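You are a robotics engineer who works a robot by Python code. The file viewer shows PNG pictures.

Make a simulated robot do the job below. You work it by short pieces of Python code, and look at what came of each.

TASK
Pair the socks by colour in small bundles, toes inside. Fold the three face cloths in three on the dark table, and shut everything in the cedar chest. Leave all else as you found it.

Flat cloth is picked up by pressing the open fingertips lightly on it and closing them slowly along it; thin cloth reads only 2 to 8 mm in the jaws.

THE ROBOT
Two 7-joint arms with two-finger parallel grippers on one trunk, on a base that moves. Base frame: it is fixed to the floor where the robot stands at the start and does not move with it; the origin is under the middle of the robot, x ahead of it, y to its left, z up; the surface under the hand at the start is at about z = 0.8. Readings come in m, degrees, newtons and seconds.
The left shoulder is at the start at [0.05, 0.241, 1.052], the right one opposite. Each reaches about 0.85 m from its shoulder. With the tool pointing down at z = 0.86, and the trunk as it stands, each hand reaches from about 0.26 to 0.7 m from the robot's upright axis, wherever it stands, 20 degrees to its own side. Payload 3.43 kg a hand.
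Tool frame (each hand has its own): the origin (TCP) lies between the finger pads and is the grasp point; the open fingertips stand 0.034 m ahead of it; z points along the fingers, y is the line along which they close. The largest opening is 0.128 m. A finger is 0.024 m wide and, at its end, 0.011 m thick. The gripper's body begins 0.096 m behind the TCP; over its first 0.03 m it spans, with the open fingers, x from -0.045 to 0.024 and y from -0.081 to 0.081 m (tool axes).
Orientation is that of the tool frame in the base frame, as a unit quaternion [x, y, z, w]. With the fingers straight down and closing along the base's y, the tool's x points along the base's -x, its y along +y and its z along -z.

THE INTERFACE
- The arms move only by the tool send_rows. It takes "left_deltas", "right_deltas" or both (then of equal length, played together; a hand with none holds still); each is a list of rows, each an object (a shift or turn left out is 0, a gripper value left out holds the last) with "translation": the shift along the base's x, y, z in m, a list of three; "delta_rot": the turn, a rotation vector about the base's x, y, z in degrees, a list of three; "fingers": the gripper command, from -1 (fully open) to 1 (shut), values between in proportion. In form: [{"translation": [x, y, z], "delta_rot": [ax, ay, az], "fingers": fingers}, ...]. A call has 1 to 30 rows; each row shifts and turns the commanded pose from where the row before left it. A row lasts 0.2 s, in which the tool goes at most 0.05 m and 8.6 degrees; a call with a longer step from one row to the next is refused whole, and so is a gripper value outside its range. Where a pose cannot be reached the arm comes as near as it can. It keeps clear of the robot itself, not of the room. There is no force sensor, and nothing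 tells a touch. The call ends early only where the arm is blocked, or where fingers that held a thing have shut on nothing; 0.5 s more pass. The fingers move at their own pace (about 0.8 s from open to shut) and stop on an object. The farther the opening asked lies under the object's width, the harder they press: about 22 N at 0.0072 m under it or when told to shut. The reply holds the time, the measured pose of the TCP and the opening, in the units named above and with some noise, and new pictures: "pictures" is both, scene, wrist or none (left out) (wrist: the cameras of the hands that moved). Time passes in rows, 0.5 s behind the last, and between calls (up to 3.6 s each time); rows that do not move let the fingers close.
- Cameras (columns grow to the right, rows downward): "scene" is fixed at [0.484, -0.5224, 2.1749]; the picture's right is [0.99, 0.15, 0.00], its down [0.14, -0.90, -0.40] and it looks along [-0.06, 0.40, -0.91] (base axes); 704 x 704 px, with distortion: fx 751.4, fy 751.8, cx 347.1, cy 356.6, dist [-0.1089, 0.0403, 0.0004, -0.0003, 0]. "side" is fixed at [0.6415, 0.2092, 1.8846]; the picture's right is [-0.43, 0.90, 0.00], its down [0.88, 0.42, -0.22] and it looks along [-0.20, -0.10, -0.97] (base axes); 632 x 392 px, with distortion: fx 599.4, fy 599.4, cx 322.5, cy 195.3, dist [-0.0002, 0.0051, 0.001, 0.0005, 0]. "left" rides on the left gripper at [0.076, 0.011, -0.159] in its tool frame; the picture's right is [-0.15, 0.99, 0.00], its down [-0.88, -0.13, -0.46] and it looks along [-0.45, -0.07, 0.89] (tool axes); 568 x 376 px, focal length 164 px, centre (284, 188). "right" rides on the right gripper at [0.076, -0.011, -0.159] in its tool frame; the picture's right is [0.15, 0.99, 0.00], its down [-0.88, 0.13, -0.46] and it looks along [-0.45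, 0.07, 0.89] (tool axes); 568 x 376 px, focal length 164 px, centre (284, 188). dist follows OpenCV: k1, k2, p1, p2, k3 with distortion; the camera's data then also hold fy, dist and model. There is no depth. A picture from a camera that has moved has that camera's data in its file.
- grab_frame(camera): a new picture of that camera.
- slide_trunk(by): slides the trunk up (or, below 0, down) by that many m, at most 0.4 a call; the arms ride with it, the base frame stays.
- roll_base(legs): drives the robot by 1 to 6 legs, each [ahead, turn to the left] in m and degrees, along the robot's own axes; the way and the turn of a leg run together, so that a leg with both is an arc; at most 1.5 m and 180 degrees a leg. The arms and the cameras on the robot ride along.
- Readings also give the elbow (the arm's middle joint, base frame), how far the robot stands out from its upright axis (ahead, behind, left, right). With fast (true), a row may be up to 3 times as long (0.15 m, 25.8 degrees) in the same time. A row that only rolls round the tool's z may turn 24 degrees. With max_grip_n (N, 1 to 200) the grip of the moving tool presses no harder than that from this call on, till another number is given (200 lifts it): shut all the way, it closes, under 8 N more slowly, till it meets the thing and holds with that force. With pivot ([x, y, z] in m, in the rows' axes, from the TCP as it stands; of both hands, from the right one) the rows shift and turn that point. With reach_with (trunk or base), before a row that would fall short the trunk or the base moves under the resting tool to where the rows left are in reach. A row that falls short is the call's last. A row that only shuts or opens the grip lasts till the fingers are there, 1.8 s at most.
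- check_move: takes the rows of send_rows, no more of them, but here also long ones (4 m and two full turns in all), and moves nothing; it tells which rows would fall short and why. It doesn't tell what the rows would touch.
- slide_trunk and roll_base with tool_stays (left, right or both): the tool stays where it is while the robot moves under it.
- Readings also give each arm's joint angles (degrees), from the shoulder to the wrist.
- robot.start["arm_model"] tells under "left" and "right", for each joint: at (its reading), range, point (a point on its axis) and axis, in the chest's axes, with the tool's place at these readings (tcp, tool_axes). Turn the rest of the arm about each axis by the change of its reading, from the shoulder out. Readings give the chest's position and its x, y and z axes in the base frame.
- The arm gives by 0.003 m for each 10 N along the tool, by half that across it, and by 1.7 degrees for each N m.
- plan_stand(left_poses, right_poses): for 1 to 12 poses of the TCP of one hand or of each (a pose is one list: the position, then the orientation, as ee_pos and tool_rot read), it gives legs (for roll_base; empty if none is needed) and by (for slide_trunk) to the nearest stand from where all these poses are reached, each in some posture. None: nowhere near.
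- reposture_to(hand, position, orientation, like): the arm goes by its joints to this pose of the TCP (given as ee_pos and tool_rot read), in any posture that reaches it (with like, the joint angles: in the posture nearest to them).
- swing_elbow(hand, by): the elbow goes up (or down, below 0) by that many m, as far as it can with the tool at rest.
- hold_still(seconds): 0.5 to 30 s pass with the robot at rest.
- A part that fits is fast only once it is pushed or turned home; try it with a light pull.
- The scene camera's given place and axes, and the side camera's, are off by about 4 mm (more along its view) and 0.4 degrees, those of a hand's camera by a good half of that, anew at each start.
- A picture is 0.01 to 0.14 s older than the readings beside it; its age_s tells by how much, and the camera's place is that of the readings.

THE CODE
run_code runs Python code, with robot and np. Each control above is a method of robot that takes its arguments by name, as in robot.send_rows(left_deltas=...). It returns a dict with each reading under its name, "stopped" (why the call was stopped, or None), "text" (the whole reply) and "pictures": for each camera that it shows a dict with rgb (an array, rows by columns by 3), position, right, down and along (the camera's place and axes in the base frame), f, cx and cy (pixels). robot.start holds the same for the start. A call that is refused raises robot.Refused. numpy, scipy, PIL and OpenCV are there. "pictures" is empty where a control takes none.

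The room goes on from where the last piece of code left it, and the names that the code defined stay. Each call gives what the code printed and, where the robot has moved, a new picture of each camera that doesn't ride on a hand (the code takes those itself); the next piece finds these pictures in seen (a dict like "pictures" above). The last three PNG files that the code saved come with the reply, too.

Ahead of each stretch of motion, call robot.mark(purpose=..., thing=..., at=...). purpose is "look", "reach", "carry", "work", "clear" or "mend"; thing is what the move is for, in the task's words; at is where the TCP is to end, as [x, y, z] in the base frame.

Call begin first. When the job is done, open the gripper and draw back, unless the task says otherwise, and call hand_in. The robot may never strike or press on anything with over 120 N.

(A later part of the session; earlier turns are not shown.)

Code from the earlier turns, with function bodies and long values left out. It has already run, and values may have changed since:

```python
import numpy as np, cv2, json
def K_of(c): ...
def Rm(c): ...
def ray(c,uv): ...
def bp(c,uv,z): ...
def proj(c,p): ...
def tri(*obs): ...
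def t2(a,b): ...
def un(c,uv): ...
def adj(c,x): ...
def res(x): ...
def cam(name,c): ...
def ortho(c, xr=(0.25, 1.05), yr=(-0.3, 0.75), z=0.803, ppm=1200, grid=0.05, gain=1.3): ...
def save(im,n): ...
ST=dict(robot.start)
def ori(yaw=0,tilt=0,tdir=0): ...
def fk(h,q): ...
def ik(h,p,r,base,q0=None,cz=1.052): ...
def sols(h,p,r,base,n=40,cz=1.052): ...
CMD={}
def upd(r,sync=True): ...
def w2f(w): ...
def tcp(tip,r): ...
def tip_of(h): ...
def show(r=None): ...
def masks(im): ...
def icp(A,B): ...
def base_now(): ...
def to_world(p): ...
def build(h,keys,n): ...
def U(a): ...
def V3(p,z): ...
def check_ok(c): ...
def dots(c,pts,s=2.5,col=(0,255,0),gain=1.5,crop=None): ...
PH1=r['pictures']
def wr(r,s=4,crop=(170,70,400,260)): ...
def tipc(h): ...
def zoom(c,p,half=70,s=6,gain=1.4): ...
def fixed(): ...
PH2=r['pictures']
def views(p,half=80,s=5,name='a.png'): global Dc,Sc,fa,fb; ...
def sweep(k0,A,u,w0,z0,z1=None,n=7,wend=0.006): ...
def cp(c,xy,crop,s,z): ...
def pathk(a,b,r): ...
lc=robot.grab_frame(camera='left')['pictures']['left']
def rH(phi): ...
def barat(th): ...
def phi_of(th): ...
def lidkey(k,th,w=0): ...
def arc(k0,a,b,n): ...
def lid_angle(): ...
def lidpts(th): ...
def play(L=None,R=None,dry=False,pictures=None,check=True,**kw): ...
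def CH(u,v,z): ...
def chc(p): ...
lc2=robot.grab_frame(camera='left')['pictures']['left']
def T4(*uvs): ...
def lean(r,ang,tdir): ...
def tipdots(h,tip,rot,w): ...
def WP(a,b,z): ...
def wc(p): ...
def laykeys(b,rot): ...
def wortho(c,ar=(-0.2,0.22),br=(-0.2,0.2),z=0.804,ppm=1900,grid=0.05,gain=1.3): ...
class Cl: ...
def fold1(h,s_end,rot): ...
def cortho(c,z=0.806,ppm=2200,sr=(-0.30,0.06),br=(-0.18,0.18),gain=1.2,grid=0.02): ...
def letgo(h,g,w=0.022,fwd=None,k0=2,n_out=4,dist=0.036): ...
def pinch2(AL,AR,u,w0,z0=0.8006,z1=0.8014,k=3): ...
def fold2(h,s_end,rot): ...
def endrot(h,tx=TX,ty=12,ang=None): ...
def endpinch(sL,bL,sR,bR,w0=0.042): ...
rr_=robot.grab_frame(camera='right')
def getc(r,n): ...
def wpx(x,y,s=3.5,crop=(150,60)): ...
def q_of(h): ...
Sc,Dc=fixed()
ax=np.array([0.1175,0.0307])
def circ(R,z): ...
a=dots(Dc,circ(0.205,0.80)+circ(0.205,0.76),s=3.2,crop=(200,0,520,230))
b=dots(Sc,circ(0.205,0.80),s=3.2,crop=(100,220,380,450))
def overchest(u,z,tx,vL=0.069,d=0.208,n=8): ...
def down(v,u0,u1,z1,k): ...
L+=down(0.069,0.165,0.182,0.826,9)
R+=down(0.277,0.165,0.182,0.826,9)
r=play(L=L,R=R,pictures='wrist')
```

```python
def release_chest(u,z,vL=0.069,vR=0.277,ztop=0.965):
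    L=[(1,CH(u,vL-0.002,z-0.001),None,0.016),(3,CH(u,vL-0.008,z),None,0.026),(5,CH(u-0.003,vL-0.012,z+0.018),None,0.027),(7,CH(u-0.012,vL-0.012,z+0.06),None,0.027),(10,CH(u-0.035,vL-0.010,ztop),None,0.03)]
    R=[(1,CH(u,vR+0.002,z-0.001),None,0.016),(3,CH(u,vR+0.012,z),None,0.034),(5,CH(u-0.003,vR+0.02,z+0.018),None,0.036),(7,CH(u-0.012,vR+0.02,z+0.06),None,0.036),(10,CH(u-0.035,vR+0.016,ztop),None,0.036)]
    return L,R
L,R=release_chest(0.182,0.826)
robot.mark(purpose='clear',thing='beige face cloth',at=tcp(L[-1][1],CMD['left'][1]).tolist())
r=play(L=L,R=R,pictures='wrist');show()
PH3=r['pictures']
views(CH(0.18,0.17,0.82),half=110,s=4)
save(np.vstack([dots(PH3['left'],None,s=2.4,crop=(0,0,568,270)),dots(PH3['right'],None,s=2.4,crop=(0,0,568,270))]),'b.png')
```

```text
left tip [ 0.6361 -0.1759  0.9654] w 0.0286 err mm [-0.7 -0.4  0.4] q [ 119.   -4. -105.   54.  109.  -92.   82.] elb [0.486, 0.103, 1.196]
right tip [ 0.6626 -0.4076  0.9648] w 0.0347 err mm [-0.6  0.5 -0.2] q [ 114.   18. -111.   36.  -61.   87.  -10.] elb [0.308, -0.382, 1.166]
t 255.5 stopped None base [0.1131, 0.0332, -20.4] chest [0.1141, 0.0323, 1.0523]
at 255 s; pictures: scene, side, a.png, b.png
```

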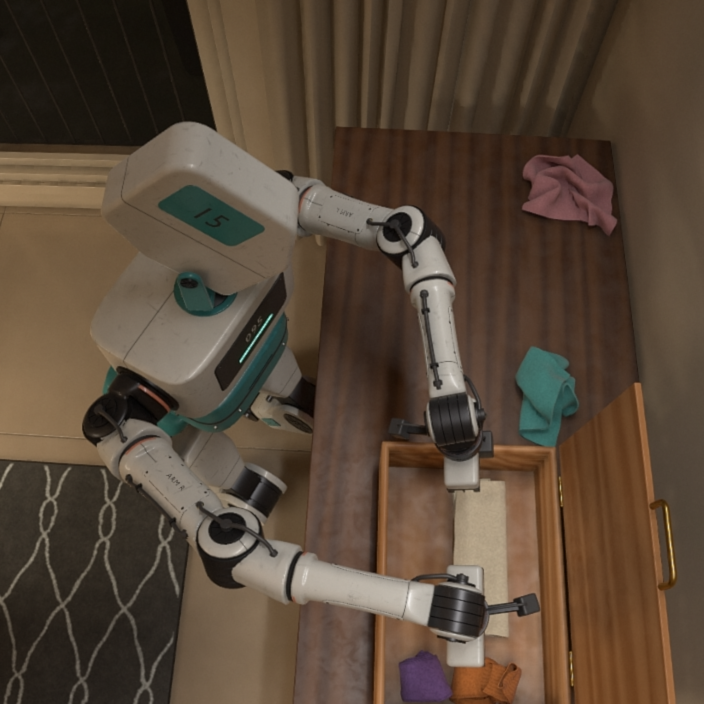

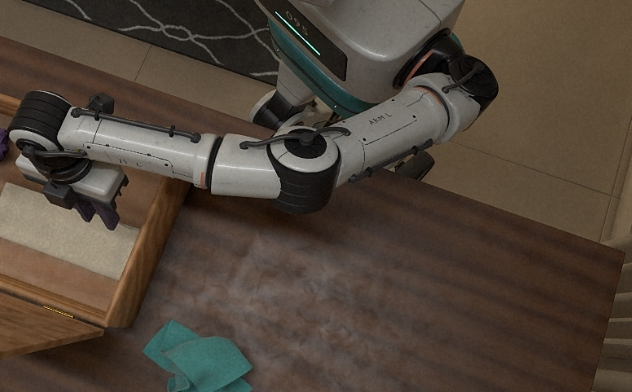

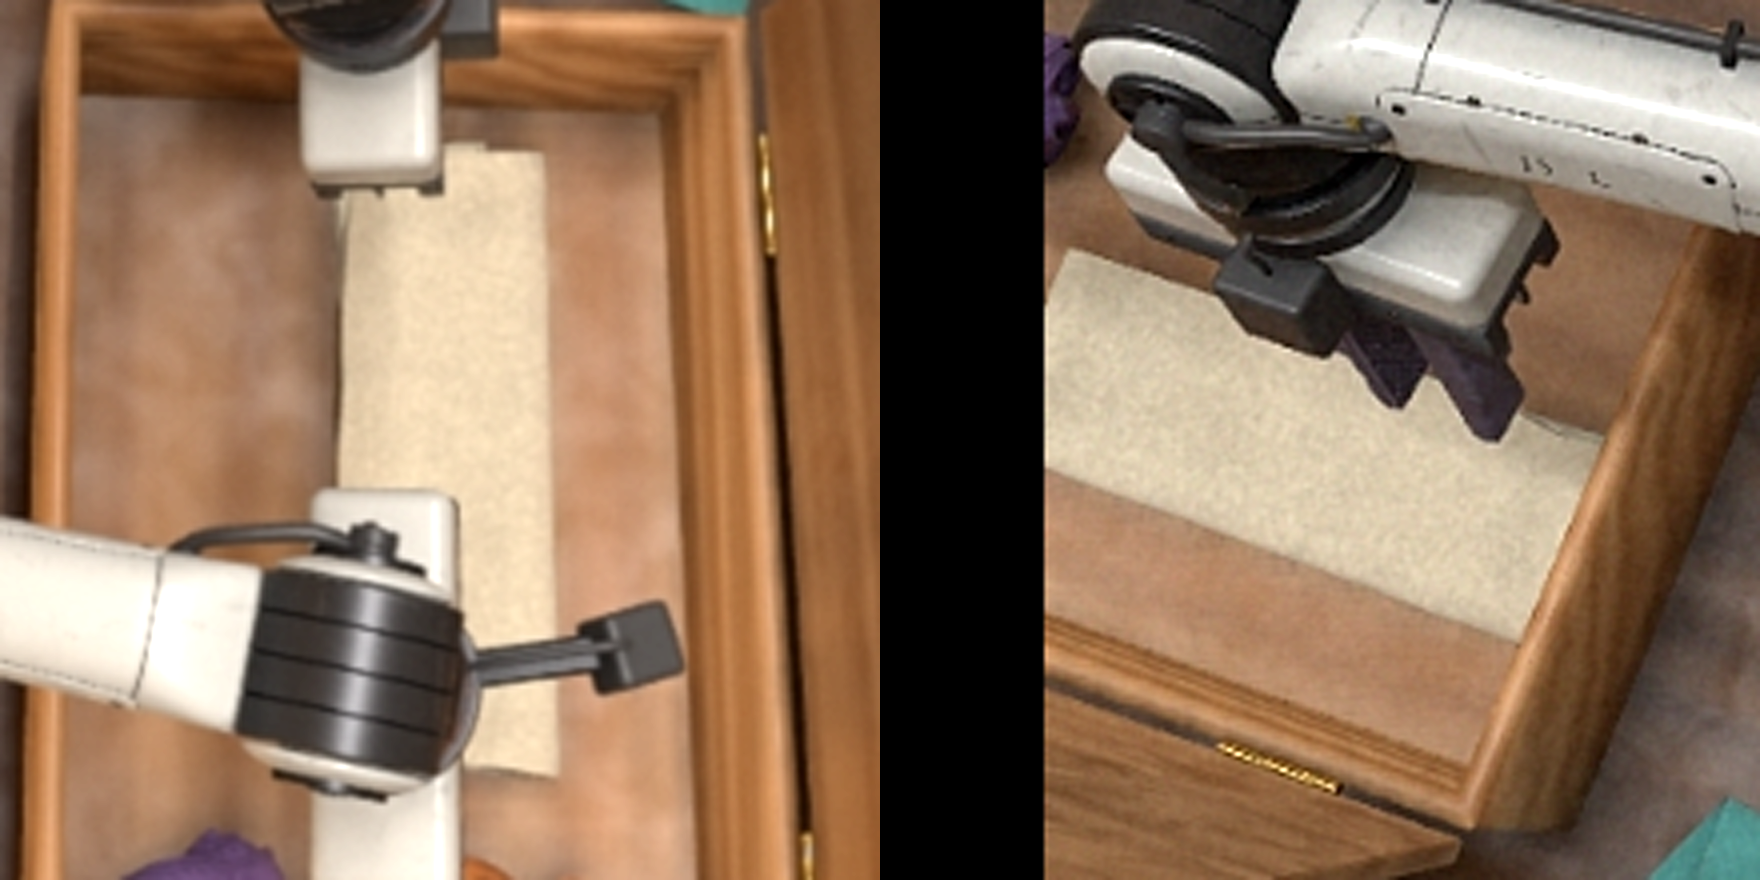

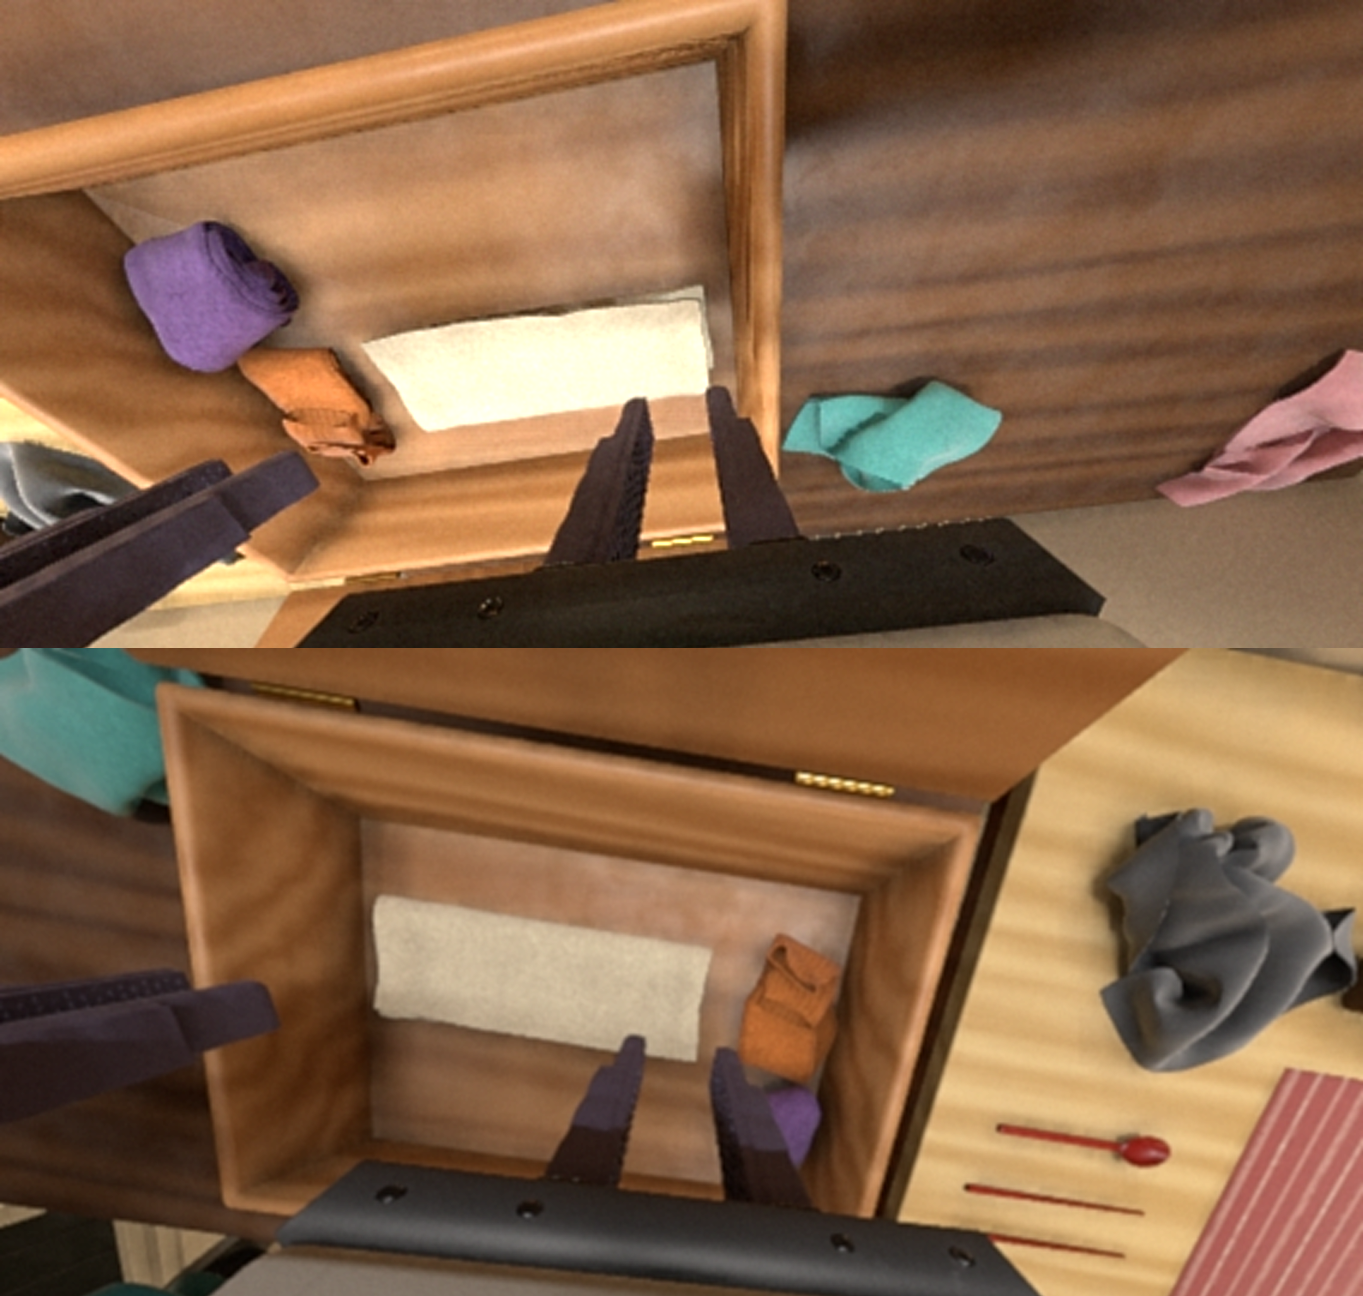

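```python
pt=[0.79,0.04,0.82]
Sc,Dc=fixed()
a,fa=zoom(Sc,pt,60,7,1.7);b,fb=zoom(Dc,pt,60,7,1.7)
save(np.hstack([a,b]),'a.png')
ims=[];FW=[]
for c in (PH3['left'],getc(rr_,'right'),PH1['right'],PH2['right'],lc,lc2):
    im,f=zoom(c,pt,55,5.5,1.3);ims.append(im);FW.append(f);print(np.round(c['position'],3))
save(np.vstack([np.hstack(ims[:3]),np.hstack(ims[3:])]),'b.png')
```

```text
[ 0.515 -0.178  1.134]
[0.558 0.015 1.176]
[0.57  0.45  1.034]
[0.568 0.048 1.107]
[0.601 0.459 1.112]
[0.613 0.576 1.123]
at 255 s; pictures: a.png, b.png
```

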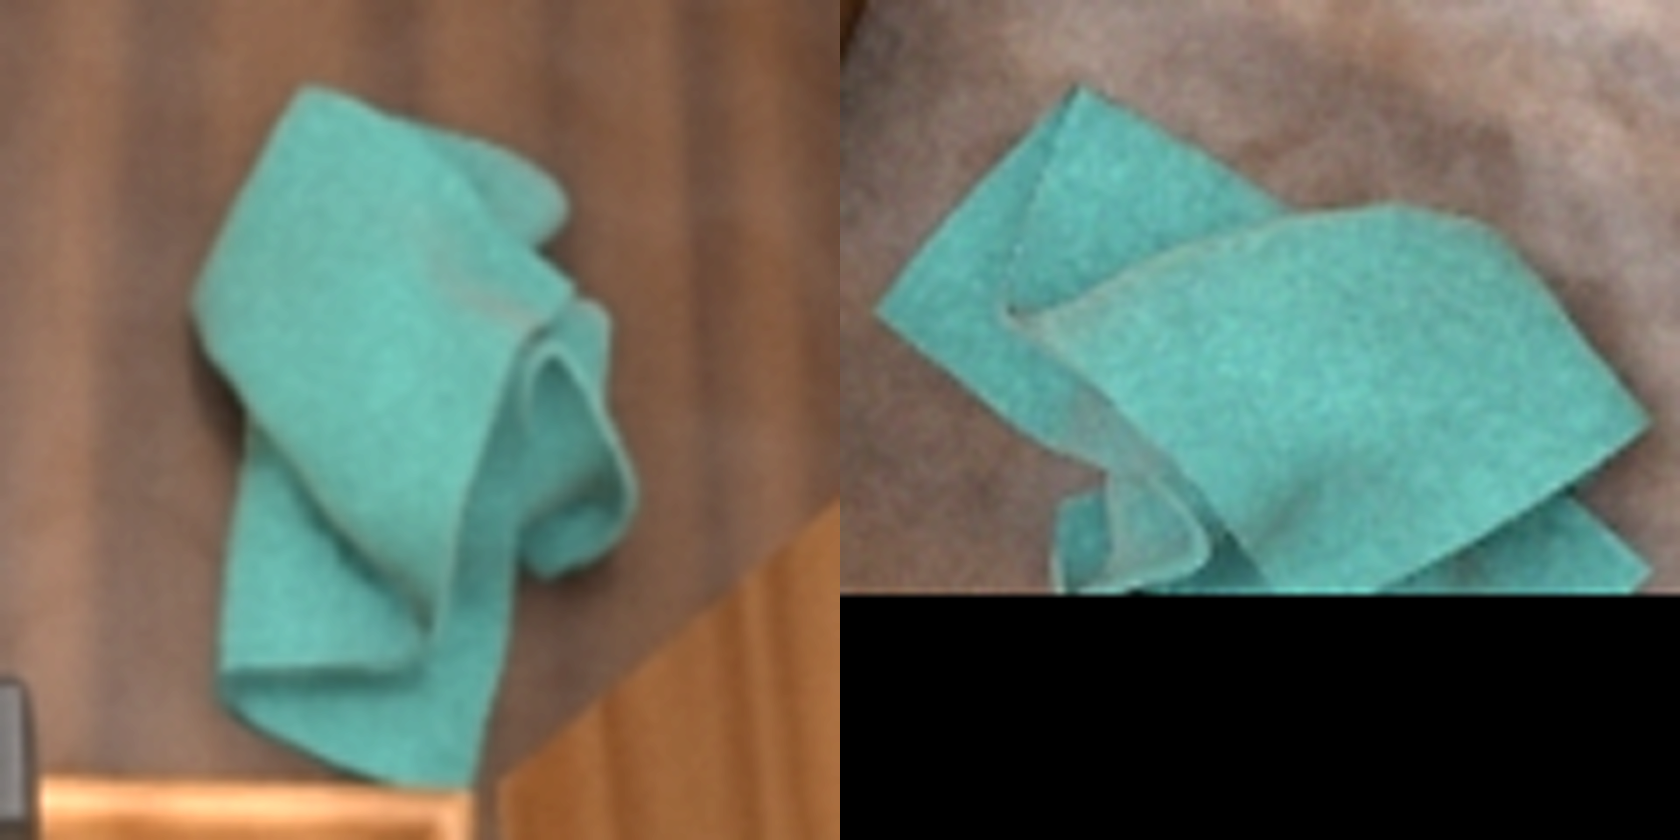

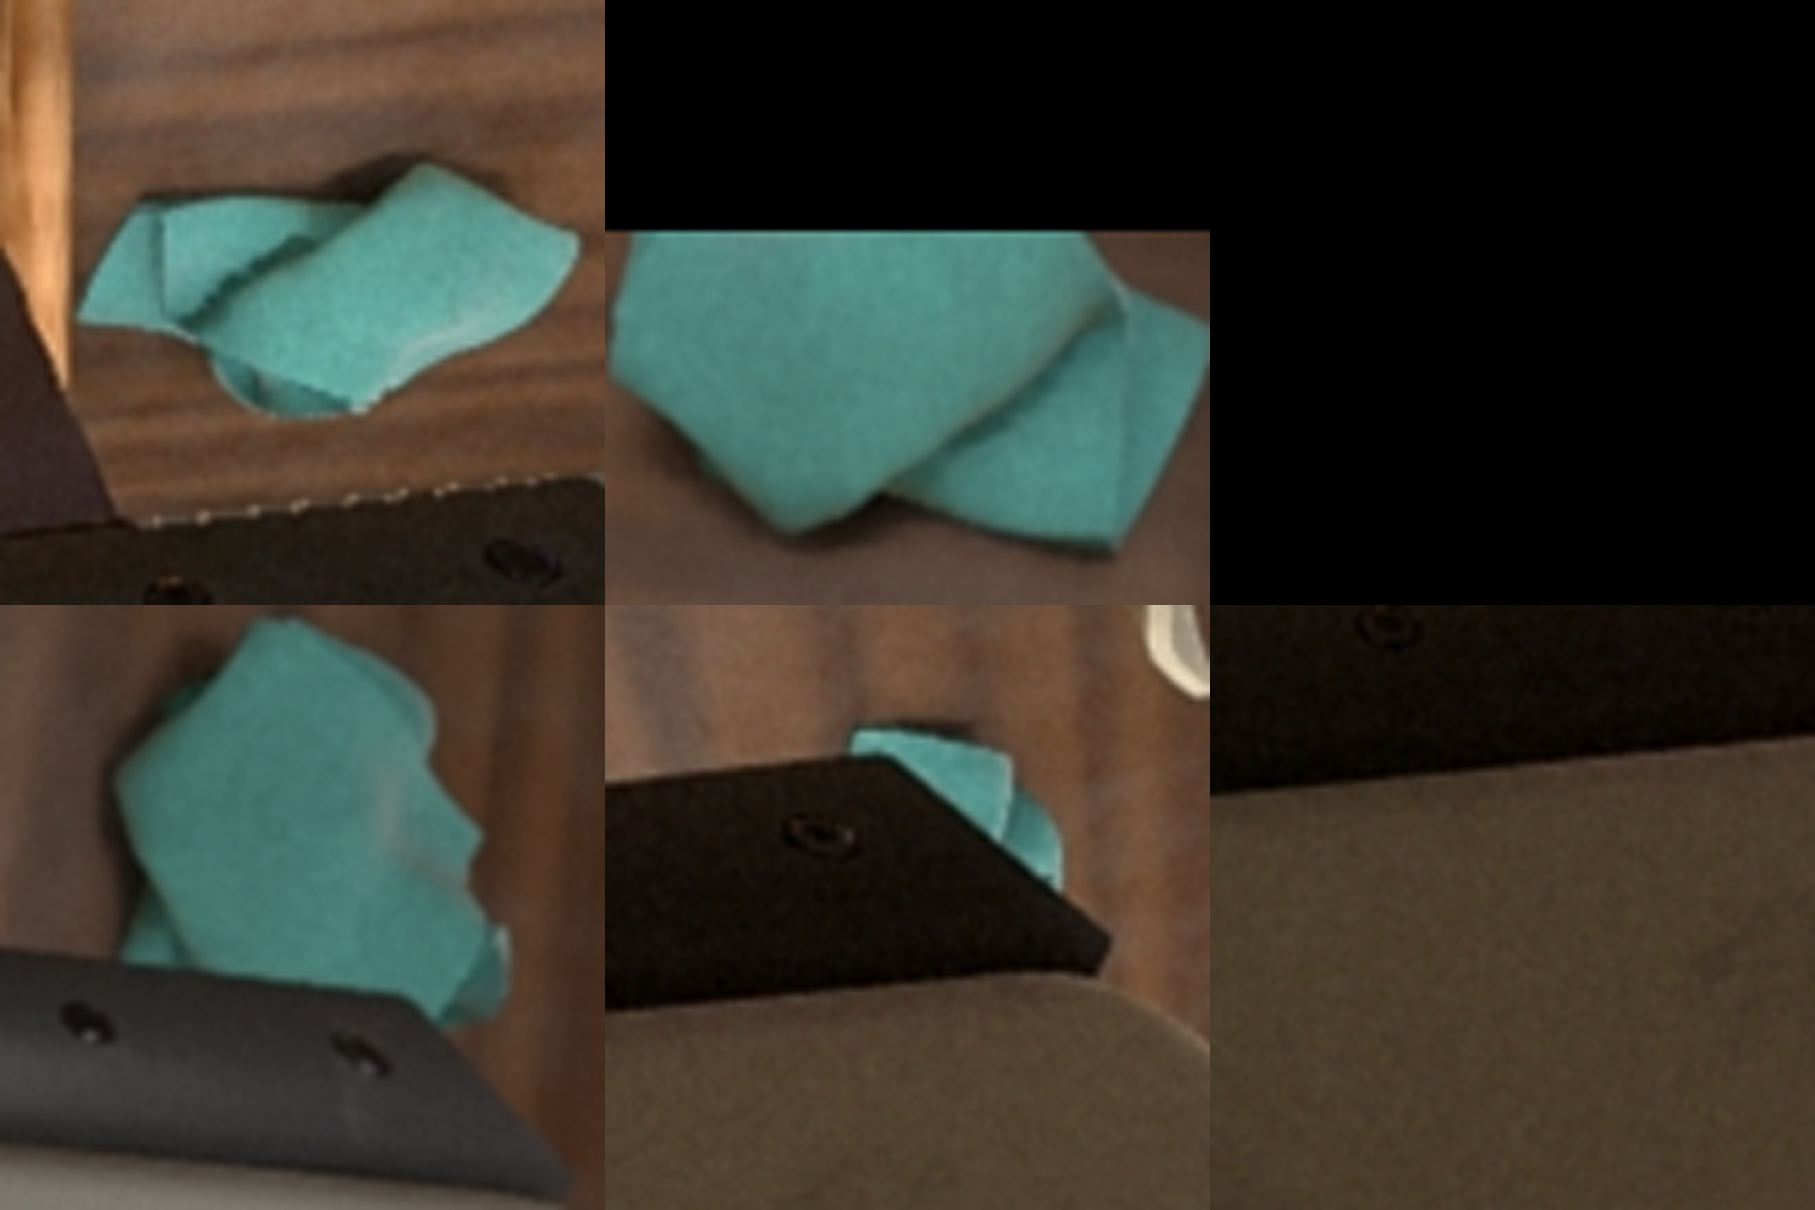

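```python
cL3,cRr,cP2=PH3['left'],getc(rr_,'right'),PH2['right']
def T(name,**k):
    obs=[]
    for n,p in k.items():
        c,f={'s':(Sc,fa),'d':(Dc,lambda x,y:fb(x-840,y)),'l':(cL3,FW[0]),'r':(cRr,lambda x,y:FW[1](x-605,y)),'p':(cP2,lambda x,y:FW[3](x,y-605))}[n]
        obs.append((c,f(*p)))
    t=tri(*obs);print(name,t);return t[0]
A_=T('A',d=(876,312),l=(78,318),r=(1212,330))
F1=T('F1',s=(220,685),d=(1078,86),l=(145,203),r=(1116,548))
F2=T('F2',s=(435,645),d=(1010,312),l=(180,328),r=(1128,295))
B_=T('B',s=(574,290),l=(368,408),p=(483,835))
B2=T('B2',s=(520,347),p=(485,925))
F3=T('F3',s=(308,87),d=(1650,424),l=(578,238),p=(275,618))
F4=T('F4',s=(194,305),d=(1400,205),l=(425,165),p=(116,778),r=(793,530))
Lp=T('loop',s=(550,343),d=(1205,550))
C_=T('C?',s=(545,577),d=(1062,500))
F5=T('F5',s=(566,205),d=(1650,570))
print(chc(A_))
```

```text
A (array([ 0.8104, -0.0618,  0.8001]), [0.0029, 0.0019, 0.0019])
F1 (array([ 0.7391, -0.0423,  0.8083]), [0.0021, 0.0018, 0.0023, 0.0007])
F2 (array([ 0.7922, -0.0264,  0.8315]), [0.0021, 0.001, 0.0031, 0.002])
B (array([0.8256, 0.0725, 0.8467]), [0.0035, 0.0074, 0.0043])
B2 (array([0.8039, 0.0472, 0.8682]), [0.0015, 0.0015])
F3 (array([0.7457, 0.127 , 0.8412]), [0.0013, 0.0017, 0.0037, 0.0009])
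F4 (array([0.7199, 0.0614, 0.826 ]), [0.0026, 0.0181, 0.0063, 0.0083, 0.0062])
loop (array([0.8126, 0.048 , 0.8684]), [0.0014, 0.0014])
C? (array([0.8271, 0.0021, 0.8138]), [0.001, 0.001])
F5 (array([0.8089, 0.1316, 0.7868]), [0.0257, 0.0257])
[ 0.3324 -0.0344  0.8001]
at 255 s; pictures: none, as the robot has not moved
```

```python
def bodypts(tip,rot,w):
    P=[]
    for s in(-1,1):
        for d,t_ in((0,0.011),(0.03,0.012),(0.035,0.02),(0.07,0.027),(0.10,0.032),(0.13,0.034)):
            for x in(-0.012,0.012): P.append([x,s*(w/2+t_),-d])
        for d in(0.13,0.145,0.16,0.19):
            for x in np.linspace(-0.026,0.024,6): P.append([x,s*0.083,-d])
        for d in(0.13,0.16,0.19): P.append([-0.048,s*0.03,-d])
        for d in(0.175,0.215):
            for x in(0.06,0.10): P.append([x,s*0.035,-d])
    for d in(0.2,0.25,0.3,0.34):
        for a in np.arange(0,6.28,0.5): P.append([0.055*np.cos(a),0.055*np.sin(a),-d])
    return np.array(tip)+rot.apply(np.array(P))
def boxd(p,lo,hi): return np.linalg.norm(np.maximum(np.maximum(np.array(lo)-p,p-np.array(hi)),0),axis=-1)
def clear(tip,rot,w):
    P=np.array([chc(p) for p in bodypts(tip,rot,w)])
    return boxd(P,(0,0,0.79),(0.298,0.44,0.927)).min().round(4),boxd(P,(0.27,-0.005,0.92),(0.345,0.445,1.24)).min().round(4)
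base=lambda:tuple(ST['robot x, y, heading'])
for ch in(55,62,70):
  for tl in(22,26,32):
    for ln in(0,3):
        u=-U(ch);ro=lean(ori(ch-90,tl,ch-90),ln,ch)
        E=A_+U(164.7)*0.016;tip=V3(E+u*0.005-u*0.018,0.804)
        q,e,er,_=ik('left',tcp(tip,ro),ro,base(),q0=q_of('left'))
        print(ch,tl,ln,clear(tip,ro,0.036),round(e,1),q.round())
```

```text
55 22 0 (np.float64(0.0084), np.float64(0.0172)) 0.0 [ 101.   26. -110.   68.   95.  -60.   28.]
55 22 3 (np.float64(0.0028), np.float64(0.02)) 0.0 [ 102.   25. -112.   69.   93.  -60.   30.]
55 26 0 (np.float64(0.0115), np.float64(0.0245)) 0.0 [ 102.   29. -112.   74.   91.  -55.   32.]
55 26 3 (np.float64(0.0053), np.float64(0.0264)) 0.0 [ 104.   27. -114.   75.   89.  -56.   35.]
55 32 0 (np.float64(0.019), np.float64(0.0366)) 0.0 [ 104.   32. -116.   82.   84.  -48.   41.]
55 32 3 (np.float64(0.0142), np.float64(0.036)) 0.0 [ 105.   31. -117.   82.   81.  -49.   43.]
62 22 0 (np.float64(0.004), np.float64(0.0123)) 0.0 [ 103.   25. -112.   69.   94.  -61.   37.]
62 22 3 (np.float64(0.0), np.float64(0.0161)) 0.0 [ 103.   23. -114.   69.   92.  -62.   39.]
62 26 0 (np.float64(0.0055), np.float64(0.0198)) 0.0 [ 104.   27. -114.   75.   89.  -56.   43.]
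62 26 3 (np.float64(0.0007), np.float64(0.0233)) 0.0 [ 105.   25. -116.   75.   88.  -57.   44.]
62 32 0 (np.float64(0.0092), np.float64(0.031)) 0.0 [ 105.   30. -118.   83.   80.  -50.   52.]
62 32 3 (np.float64(0.0039), np.float64(0.0315)) 0.0 [ 106.   28. -119.   83.   79.  -51.   54.]
70 22 0 (np.float64(0.0), np.float64(0.0057)) 0.0 [ 104.   23. -114.   69.   92.  -62.   48.]
70 22 3 (np.float64(0.0), np.float64(0.0087)) 0.0 [ 104.   21. -116.   68.   91.  -63.   48.]
70 26 0 (np.float64(0.0007), np.float64(0.0137)) 0.0 [ 105.   25. -116.   75.   87.  -58.   54.]
70 26 3 (np.float64(0.0), np.float64(0.0167)) 0.0 [ 106.   23. -118.   74.   87.  -59.   54.]
70 32 0 (np.float64(0.001), np.float64(0.0256)) 0.0 [ 106.   27. -119.   83.   78.  -53.   64.]
70 32 3 (np.float64(0.0), np.float64(0.0264)) 0.0 [ 107.   25. -120.   82.   78.  -55.   64.]
at 255 s; pictures: none, as the robot has not moved
```

```python
ch=58
rotA=lean(ori(ch-90,30,ch-90),2,ch);uA=-U(ch)
E=A_+U(164.7)*0.016;tipA=V3(E+uA*0.006-uA*0.011,0.806)
pre=tipA-rotA.apply([0,0,1])*0.065
print(tipA,pre,clear(pre,rotA,0.022),clear(tipA,rotA,0.022))
robot.mark(purpose='reach',thing='teal face cloth',at=tcp(tipA,rotA).tolist())
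L=[(3,np.array([0.675,-0.085,0.972]),None,0.026),(6,np.array([0.725,-0.025,0.925]),None,0.022),(10,pre,rotA,0.022)]
R=[(10,np.array([0.485,-0.235,0.995]),ori(-152,32,25),0.05)]
pos=build('left',L,10)
print([clear(p+r_.apply([0,0,0.034]),r_,0.026) for p,r_ in zip(pos[1],pos[2])])
play(L=L,R=R,dry=True)
```

```text
[ 0.7976 -0.0533  0.806 ] [ 0.769  -0.0378  0.8623] (np.float64(0.0391), np.float64(0.0435)) (np.float64(0.0028), np.float64(0.0266))
[(np.float64(0.0351), np.float64(0.1079)), (np.float64(0.0366), np.float64(0.1003)), (np.float64(0.04), np.float64(0.0819)), (np.float64(0.0418), np.float64(0.0676)), (np.float64(0.0445), np.float64(0.0543)), (np.float64(0.0509), np.float64(0.0523)), (np.float64(0.0543), np.float64(0.0525)), (np.float64(0.0507), np.float64(0.0469)), (np.float64(0.045), np.float64(0.0429)), (np.float64(0.0397), np.float64(0.0402)), (np.float64(0.0375), np.float64(0.0422))]
10 rows: every row is in reach
at 255 s; pictures: scene, side
```

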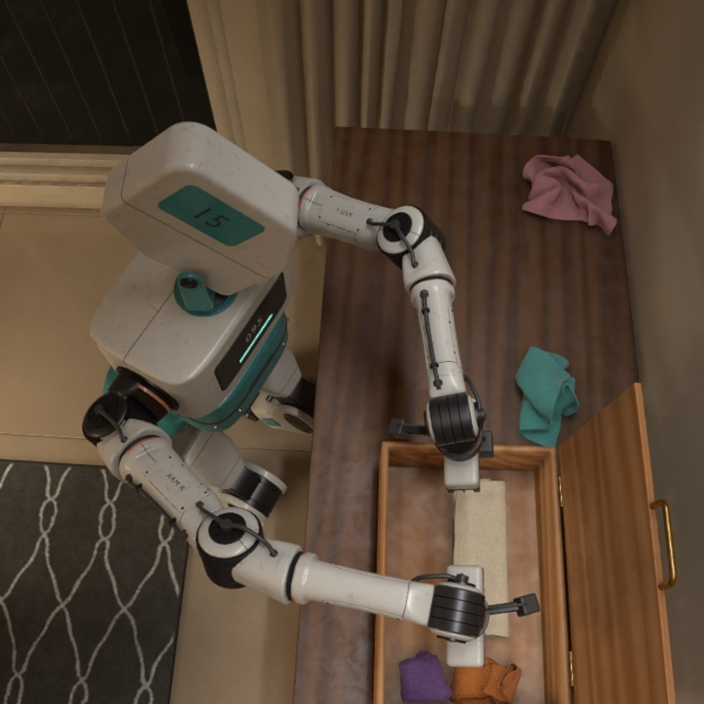

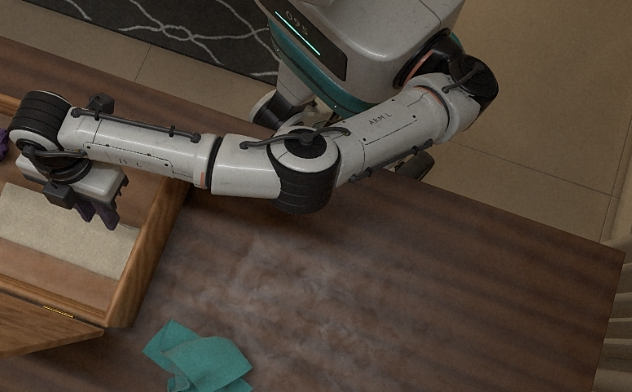

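```python
r=play(L=L,R=R,pictures='wrist');show()
PA=r['pictures']
c=PA['left']
save(dots(c,tipdots('left',tipA,rotA,0.022)+[A_,F1,F2],s=5,crop=(150,70,420,250),col=(255,0,0),gain=1.2),'b.png')
```

```text
left tip [ 0.7691 -0.0383  0.8625] w 0.0224 err mm [ 0.1 -0.5  0.3] q [ 111.   35. -112.   90.   84.  -60.   47.] elb [0.538, 0.302, 1.139]
right tip [ 0.4843 -0.2346  0.9951] w 0.05 err mm [-0.7  0.5  0.2] q [ 134.   54. -106.  120.  -69.   65.   18.] elb [0.127, -0.486, 1.186]
t 257.9 stopped None base [0.113, 0.0332, -20.4] chest [0.114, 0.0324, 1.0521]
at 258 s; pictures: scene, side, b.png
```

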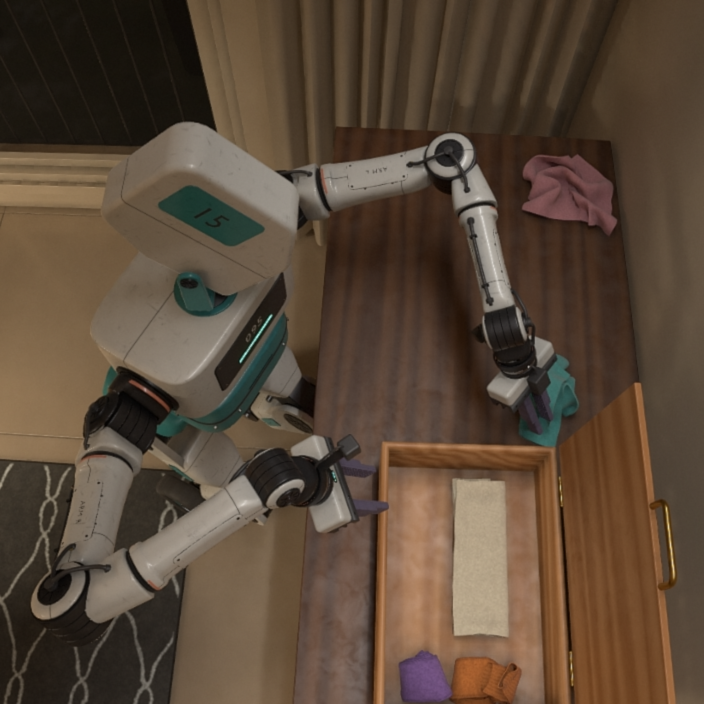

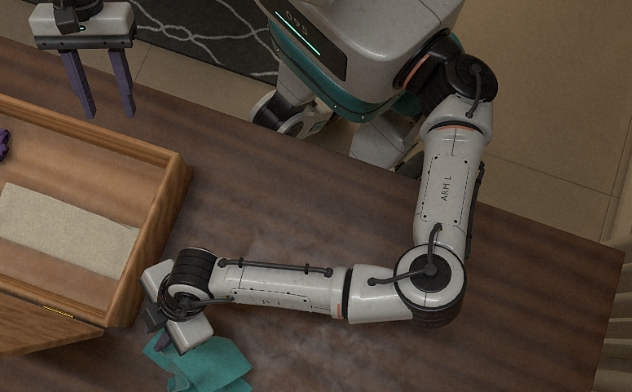

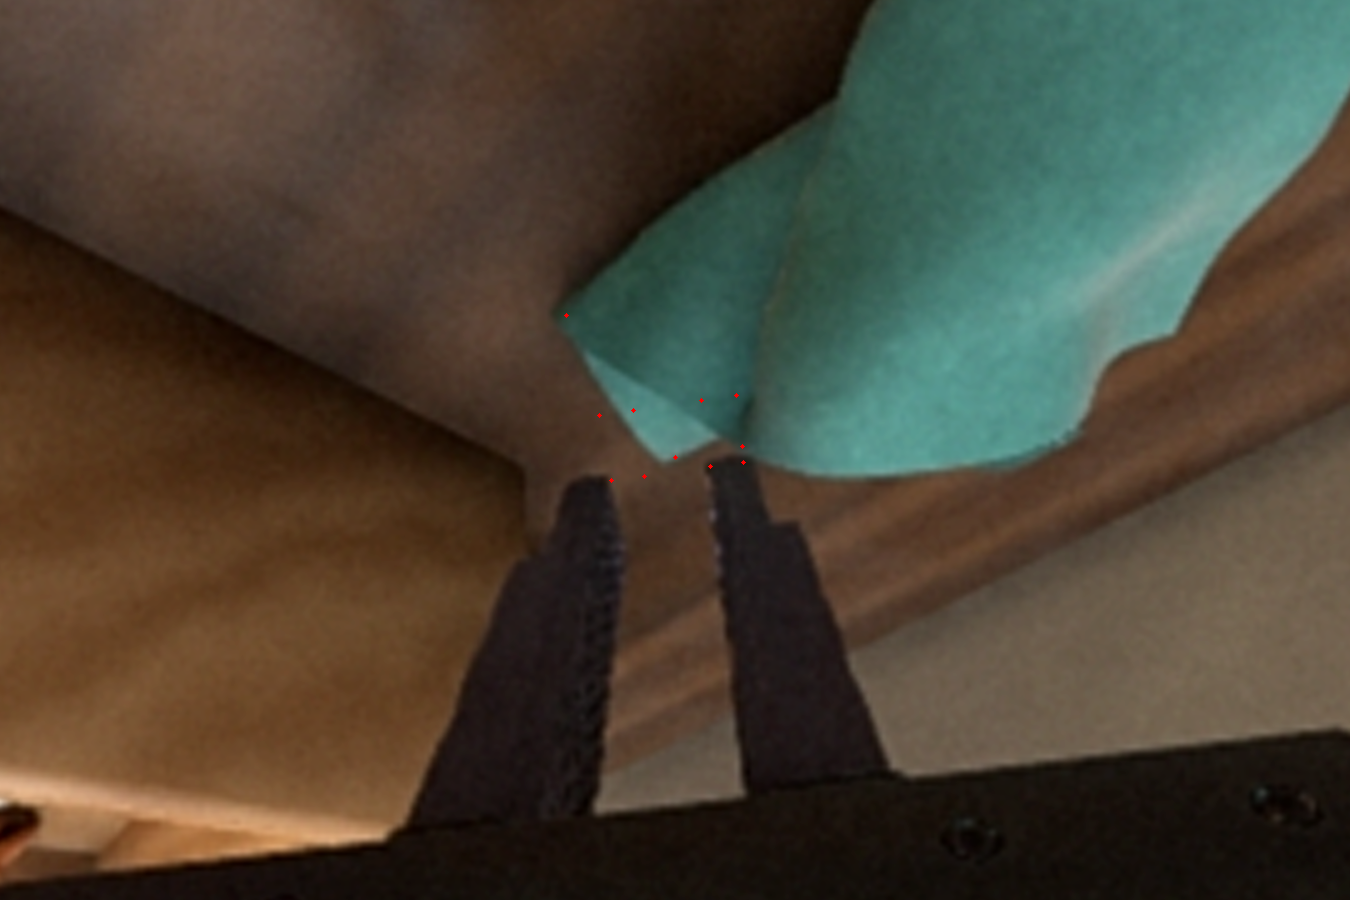

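```python
g=lambda x,y:wpx(x,y,5,(150,70))
A2=bp(c,g(668,463),0.802);e1=bp(c,g(590,360),0.802);e2=bp(c,g(718,440),0.802)
print(A2,e1,e2,np.degrees(np.arctan2(*(e1-A2)[[1,0]])),np.degrees(np.arctan2(*(e2-A2)[[1,0]])))
eAB=(e1-A2)/np.linalg.norm(e1-A2)
w0=0.033
P=A2+eAB*0.023
Ain=P+uA*(0.0055-w0)+U(ch-90)*0.0104
tipA=V3(Ain+uA*w0/2,0.8052)
print(tipA,clear(tipA,rotA,w0))
r=play(L=[(2,V3(tipA-U(ch-90)*0.002,0.847),None,w0),(4,V3(tipA,0.82),None,w0),(6,tipA,rotA,w0)],pictures='wrist');show()
c=r['pictures']['left']
save(dots(c,None,s=6,crop=(190,80,390,230),gain=1.3),'b.png')
```

```text
[ 0.8091 -0.064   0.802 ] [ 0.7586 -0.0519  0.802 ] [ 0.8126 -0.0451  0.802 ] 166.5402527456842 79.48288366699062
[ 0.8014 -0.0548  0.8052] (np.float64(0.0009), np.float64(0.0247))
left tip [ 0.8013 -0.0556  0.8081] w 0.0337 err mm [-0.1 -0.7  2.9] q [ 103.   30. -113.   80.   82.  -54.   44.] elb [0.551, 0.271, 1.108]
right tip [ 0.4842 -0.2347  0.9952] w 0.05 err mm [-0.8  0.4  0.3] q [ 134.   54. -106.  120.  -69.   65.   18.] elb [0.127, -0.486, 1.187]
t 259.4 stopped None base [0.113, 0.0333, -20.4] chest [0.1137, 0.0325, 1.0532]
at 259 s; pictures: scene, side, b.png
```

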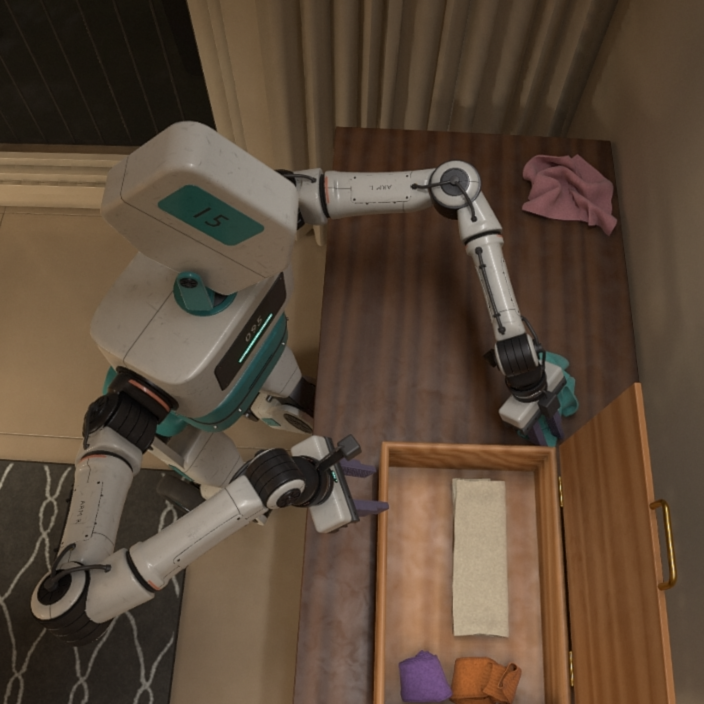

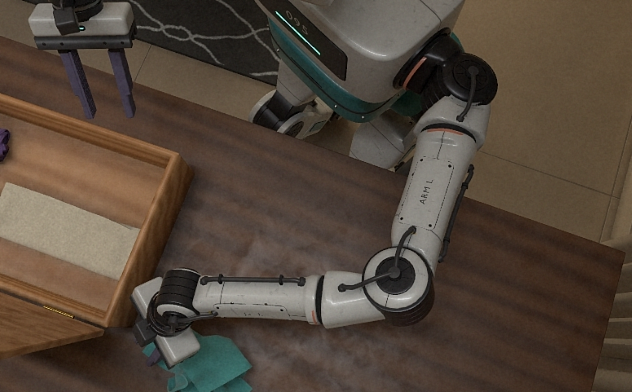

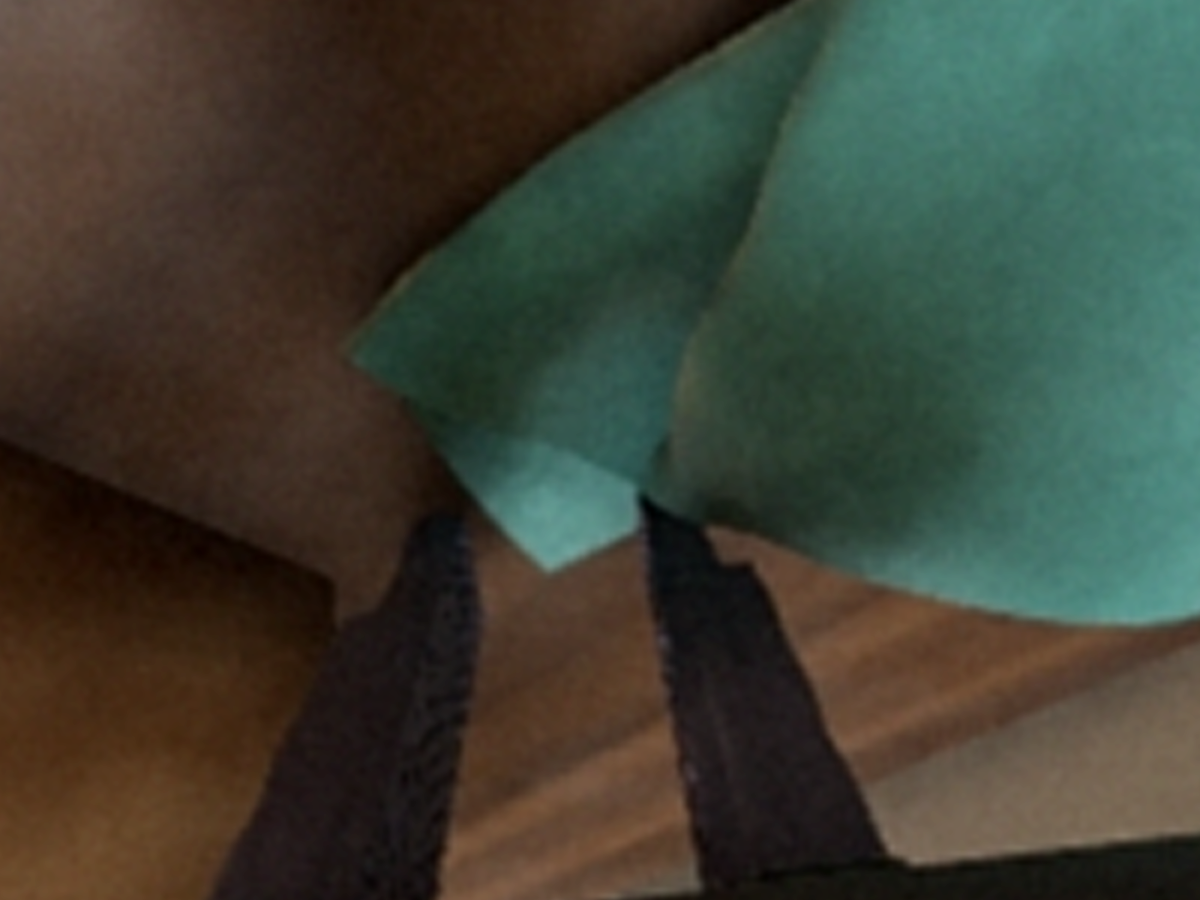

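```python
ks=sweep(0,Ain,uA,w0,0.8052,0.8058,n=5,wend=0.005)
rotA2=lean(ori(ch-90,30,ch-90),5,ch)
ks[3]=(ks[3][0],ks[3][1],rotA2,ks[3][3])
r=play(L=ks,pictures='wrist');show()
c=r['pictures']['left']
save(dots(c,None,s=6,crop=(190,80,390,230),gain=1.3),'b.png')
```

```text
left tip [ 0.8081 -0.0453  0.8084] w 0.0071 err mm [-0.7 -2.1  2.6] q [ 103.   30. -114.   80.   80.  -55.   44.] elb [0.55, 0.271, 1.11]
right tip [ 0.4842 -0.2348  0.9951] w 0.05 err mm [-0.7  0.2  0.2] q [ 134.   54. -106.  120.  -69.   65.   17.] elb [0.127, -0.486, 1.187]
t 260.9 stopped None base [0.1131, 0.0332, -20.4] chest [0.1138, 0.0323, 1.0531]
at 261 s; pictures: scene, side, b.png
```

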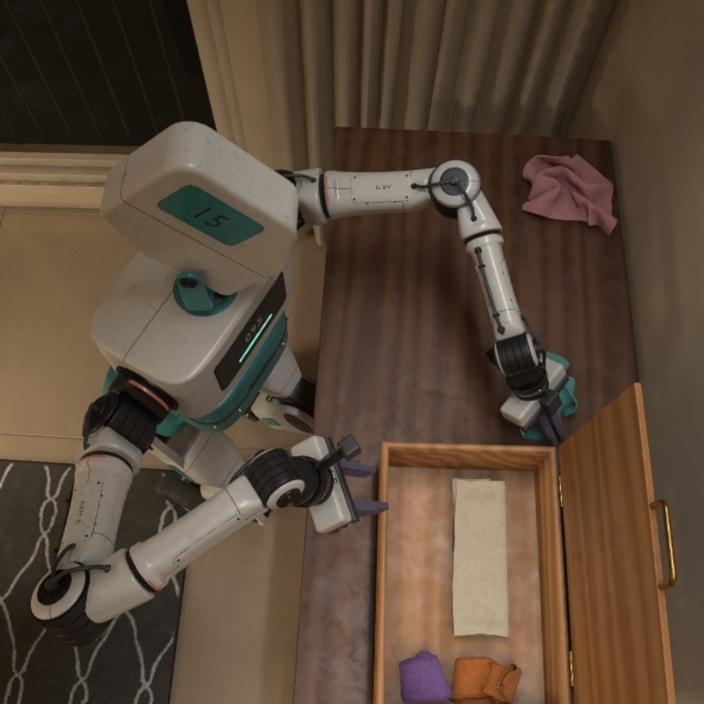

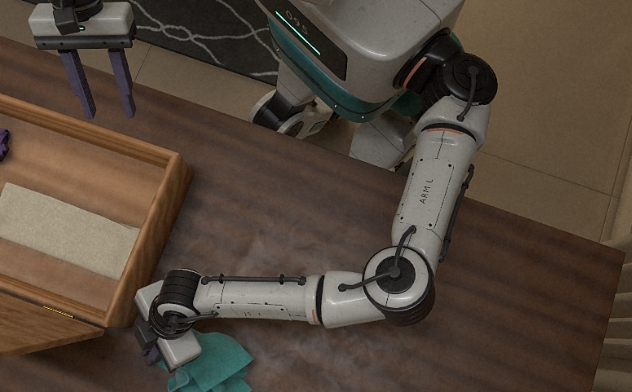

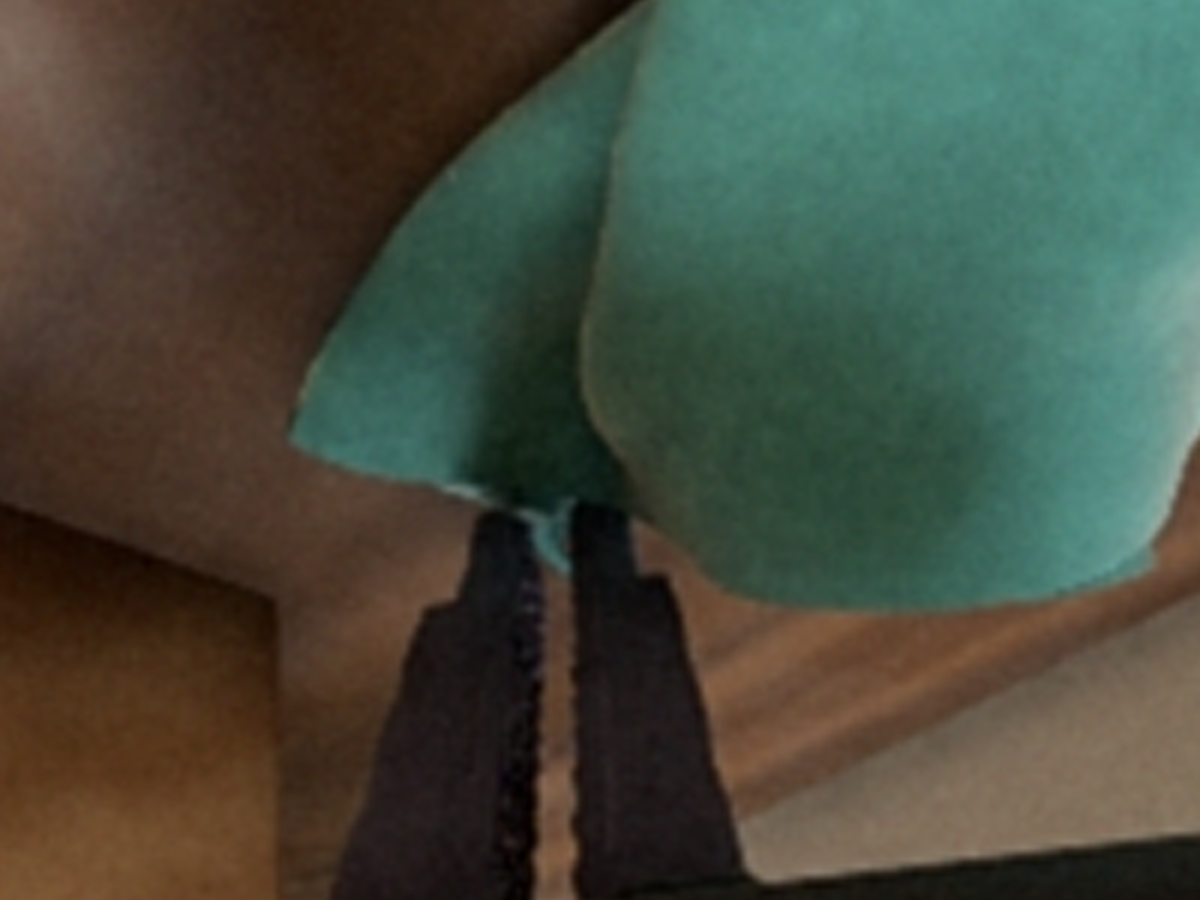

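```python
t0=tipc('left')
L=[(2,t0+np.array([-0.008,0.008,0.03]),None,0),(6,np.array([0.755,0.0,0.95]),None,0),(13,np.array([0.675,0.035,1.13]),ori(-18,46,-25),0)]
robot.mark(purpose='work',thing='teal face cloth',at=tcp(L[-1][1],L[-1][2]).tolist())
r=play(L=L,pictures='both');show()
PA=r['pictures']
views([0.68,0.04,0.96],half=110,s=4)
rr_=robot.grab_frame(camera='right')['pictures']['right']
save(np.hstack([dots(PA['left'],None,s=2.4,crop=(100,0,468,270)),dots(rr_,None,s=2.4,crop=(0,0,368,270))]),'b.png')
```

```text
left tip [0.674  0.0352 1.1296] w 0.0054 err mm [-0.9  0.2 -0.3] q [ 142.   49. -100.  109.   93.  -81.   64.] elb [0.454, 0.3979, 1.221]
right tip [ 0.4845 -0.2347  0.9949] w 0.05 err mm [-0.4  0.3 -0. ] q [ 134.   54. -106.  120.  -69.   65.   17.] elb [0.127, -0.486, 1.186]
t 263.9 stopped None base [0.1131, 0.0332, -20.4] chest [0.114, 0.0323, 1.0522]
at 265 s; pictures: scene, side, a.png, b.png
```

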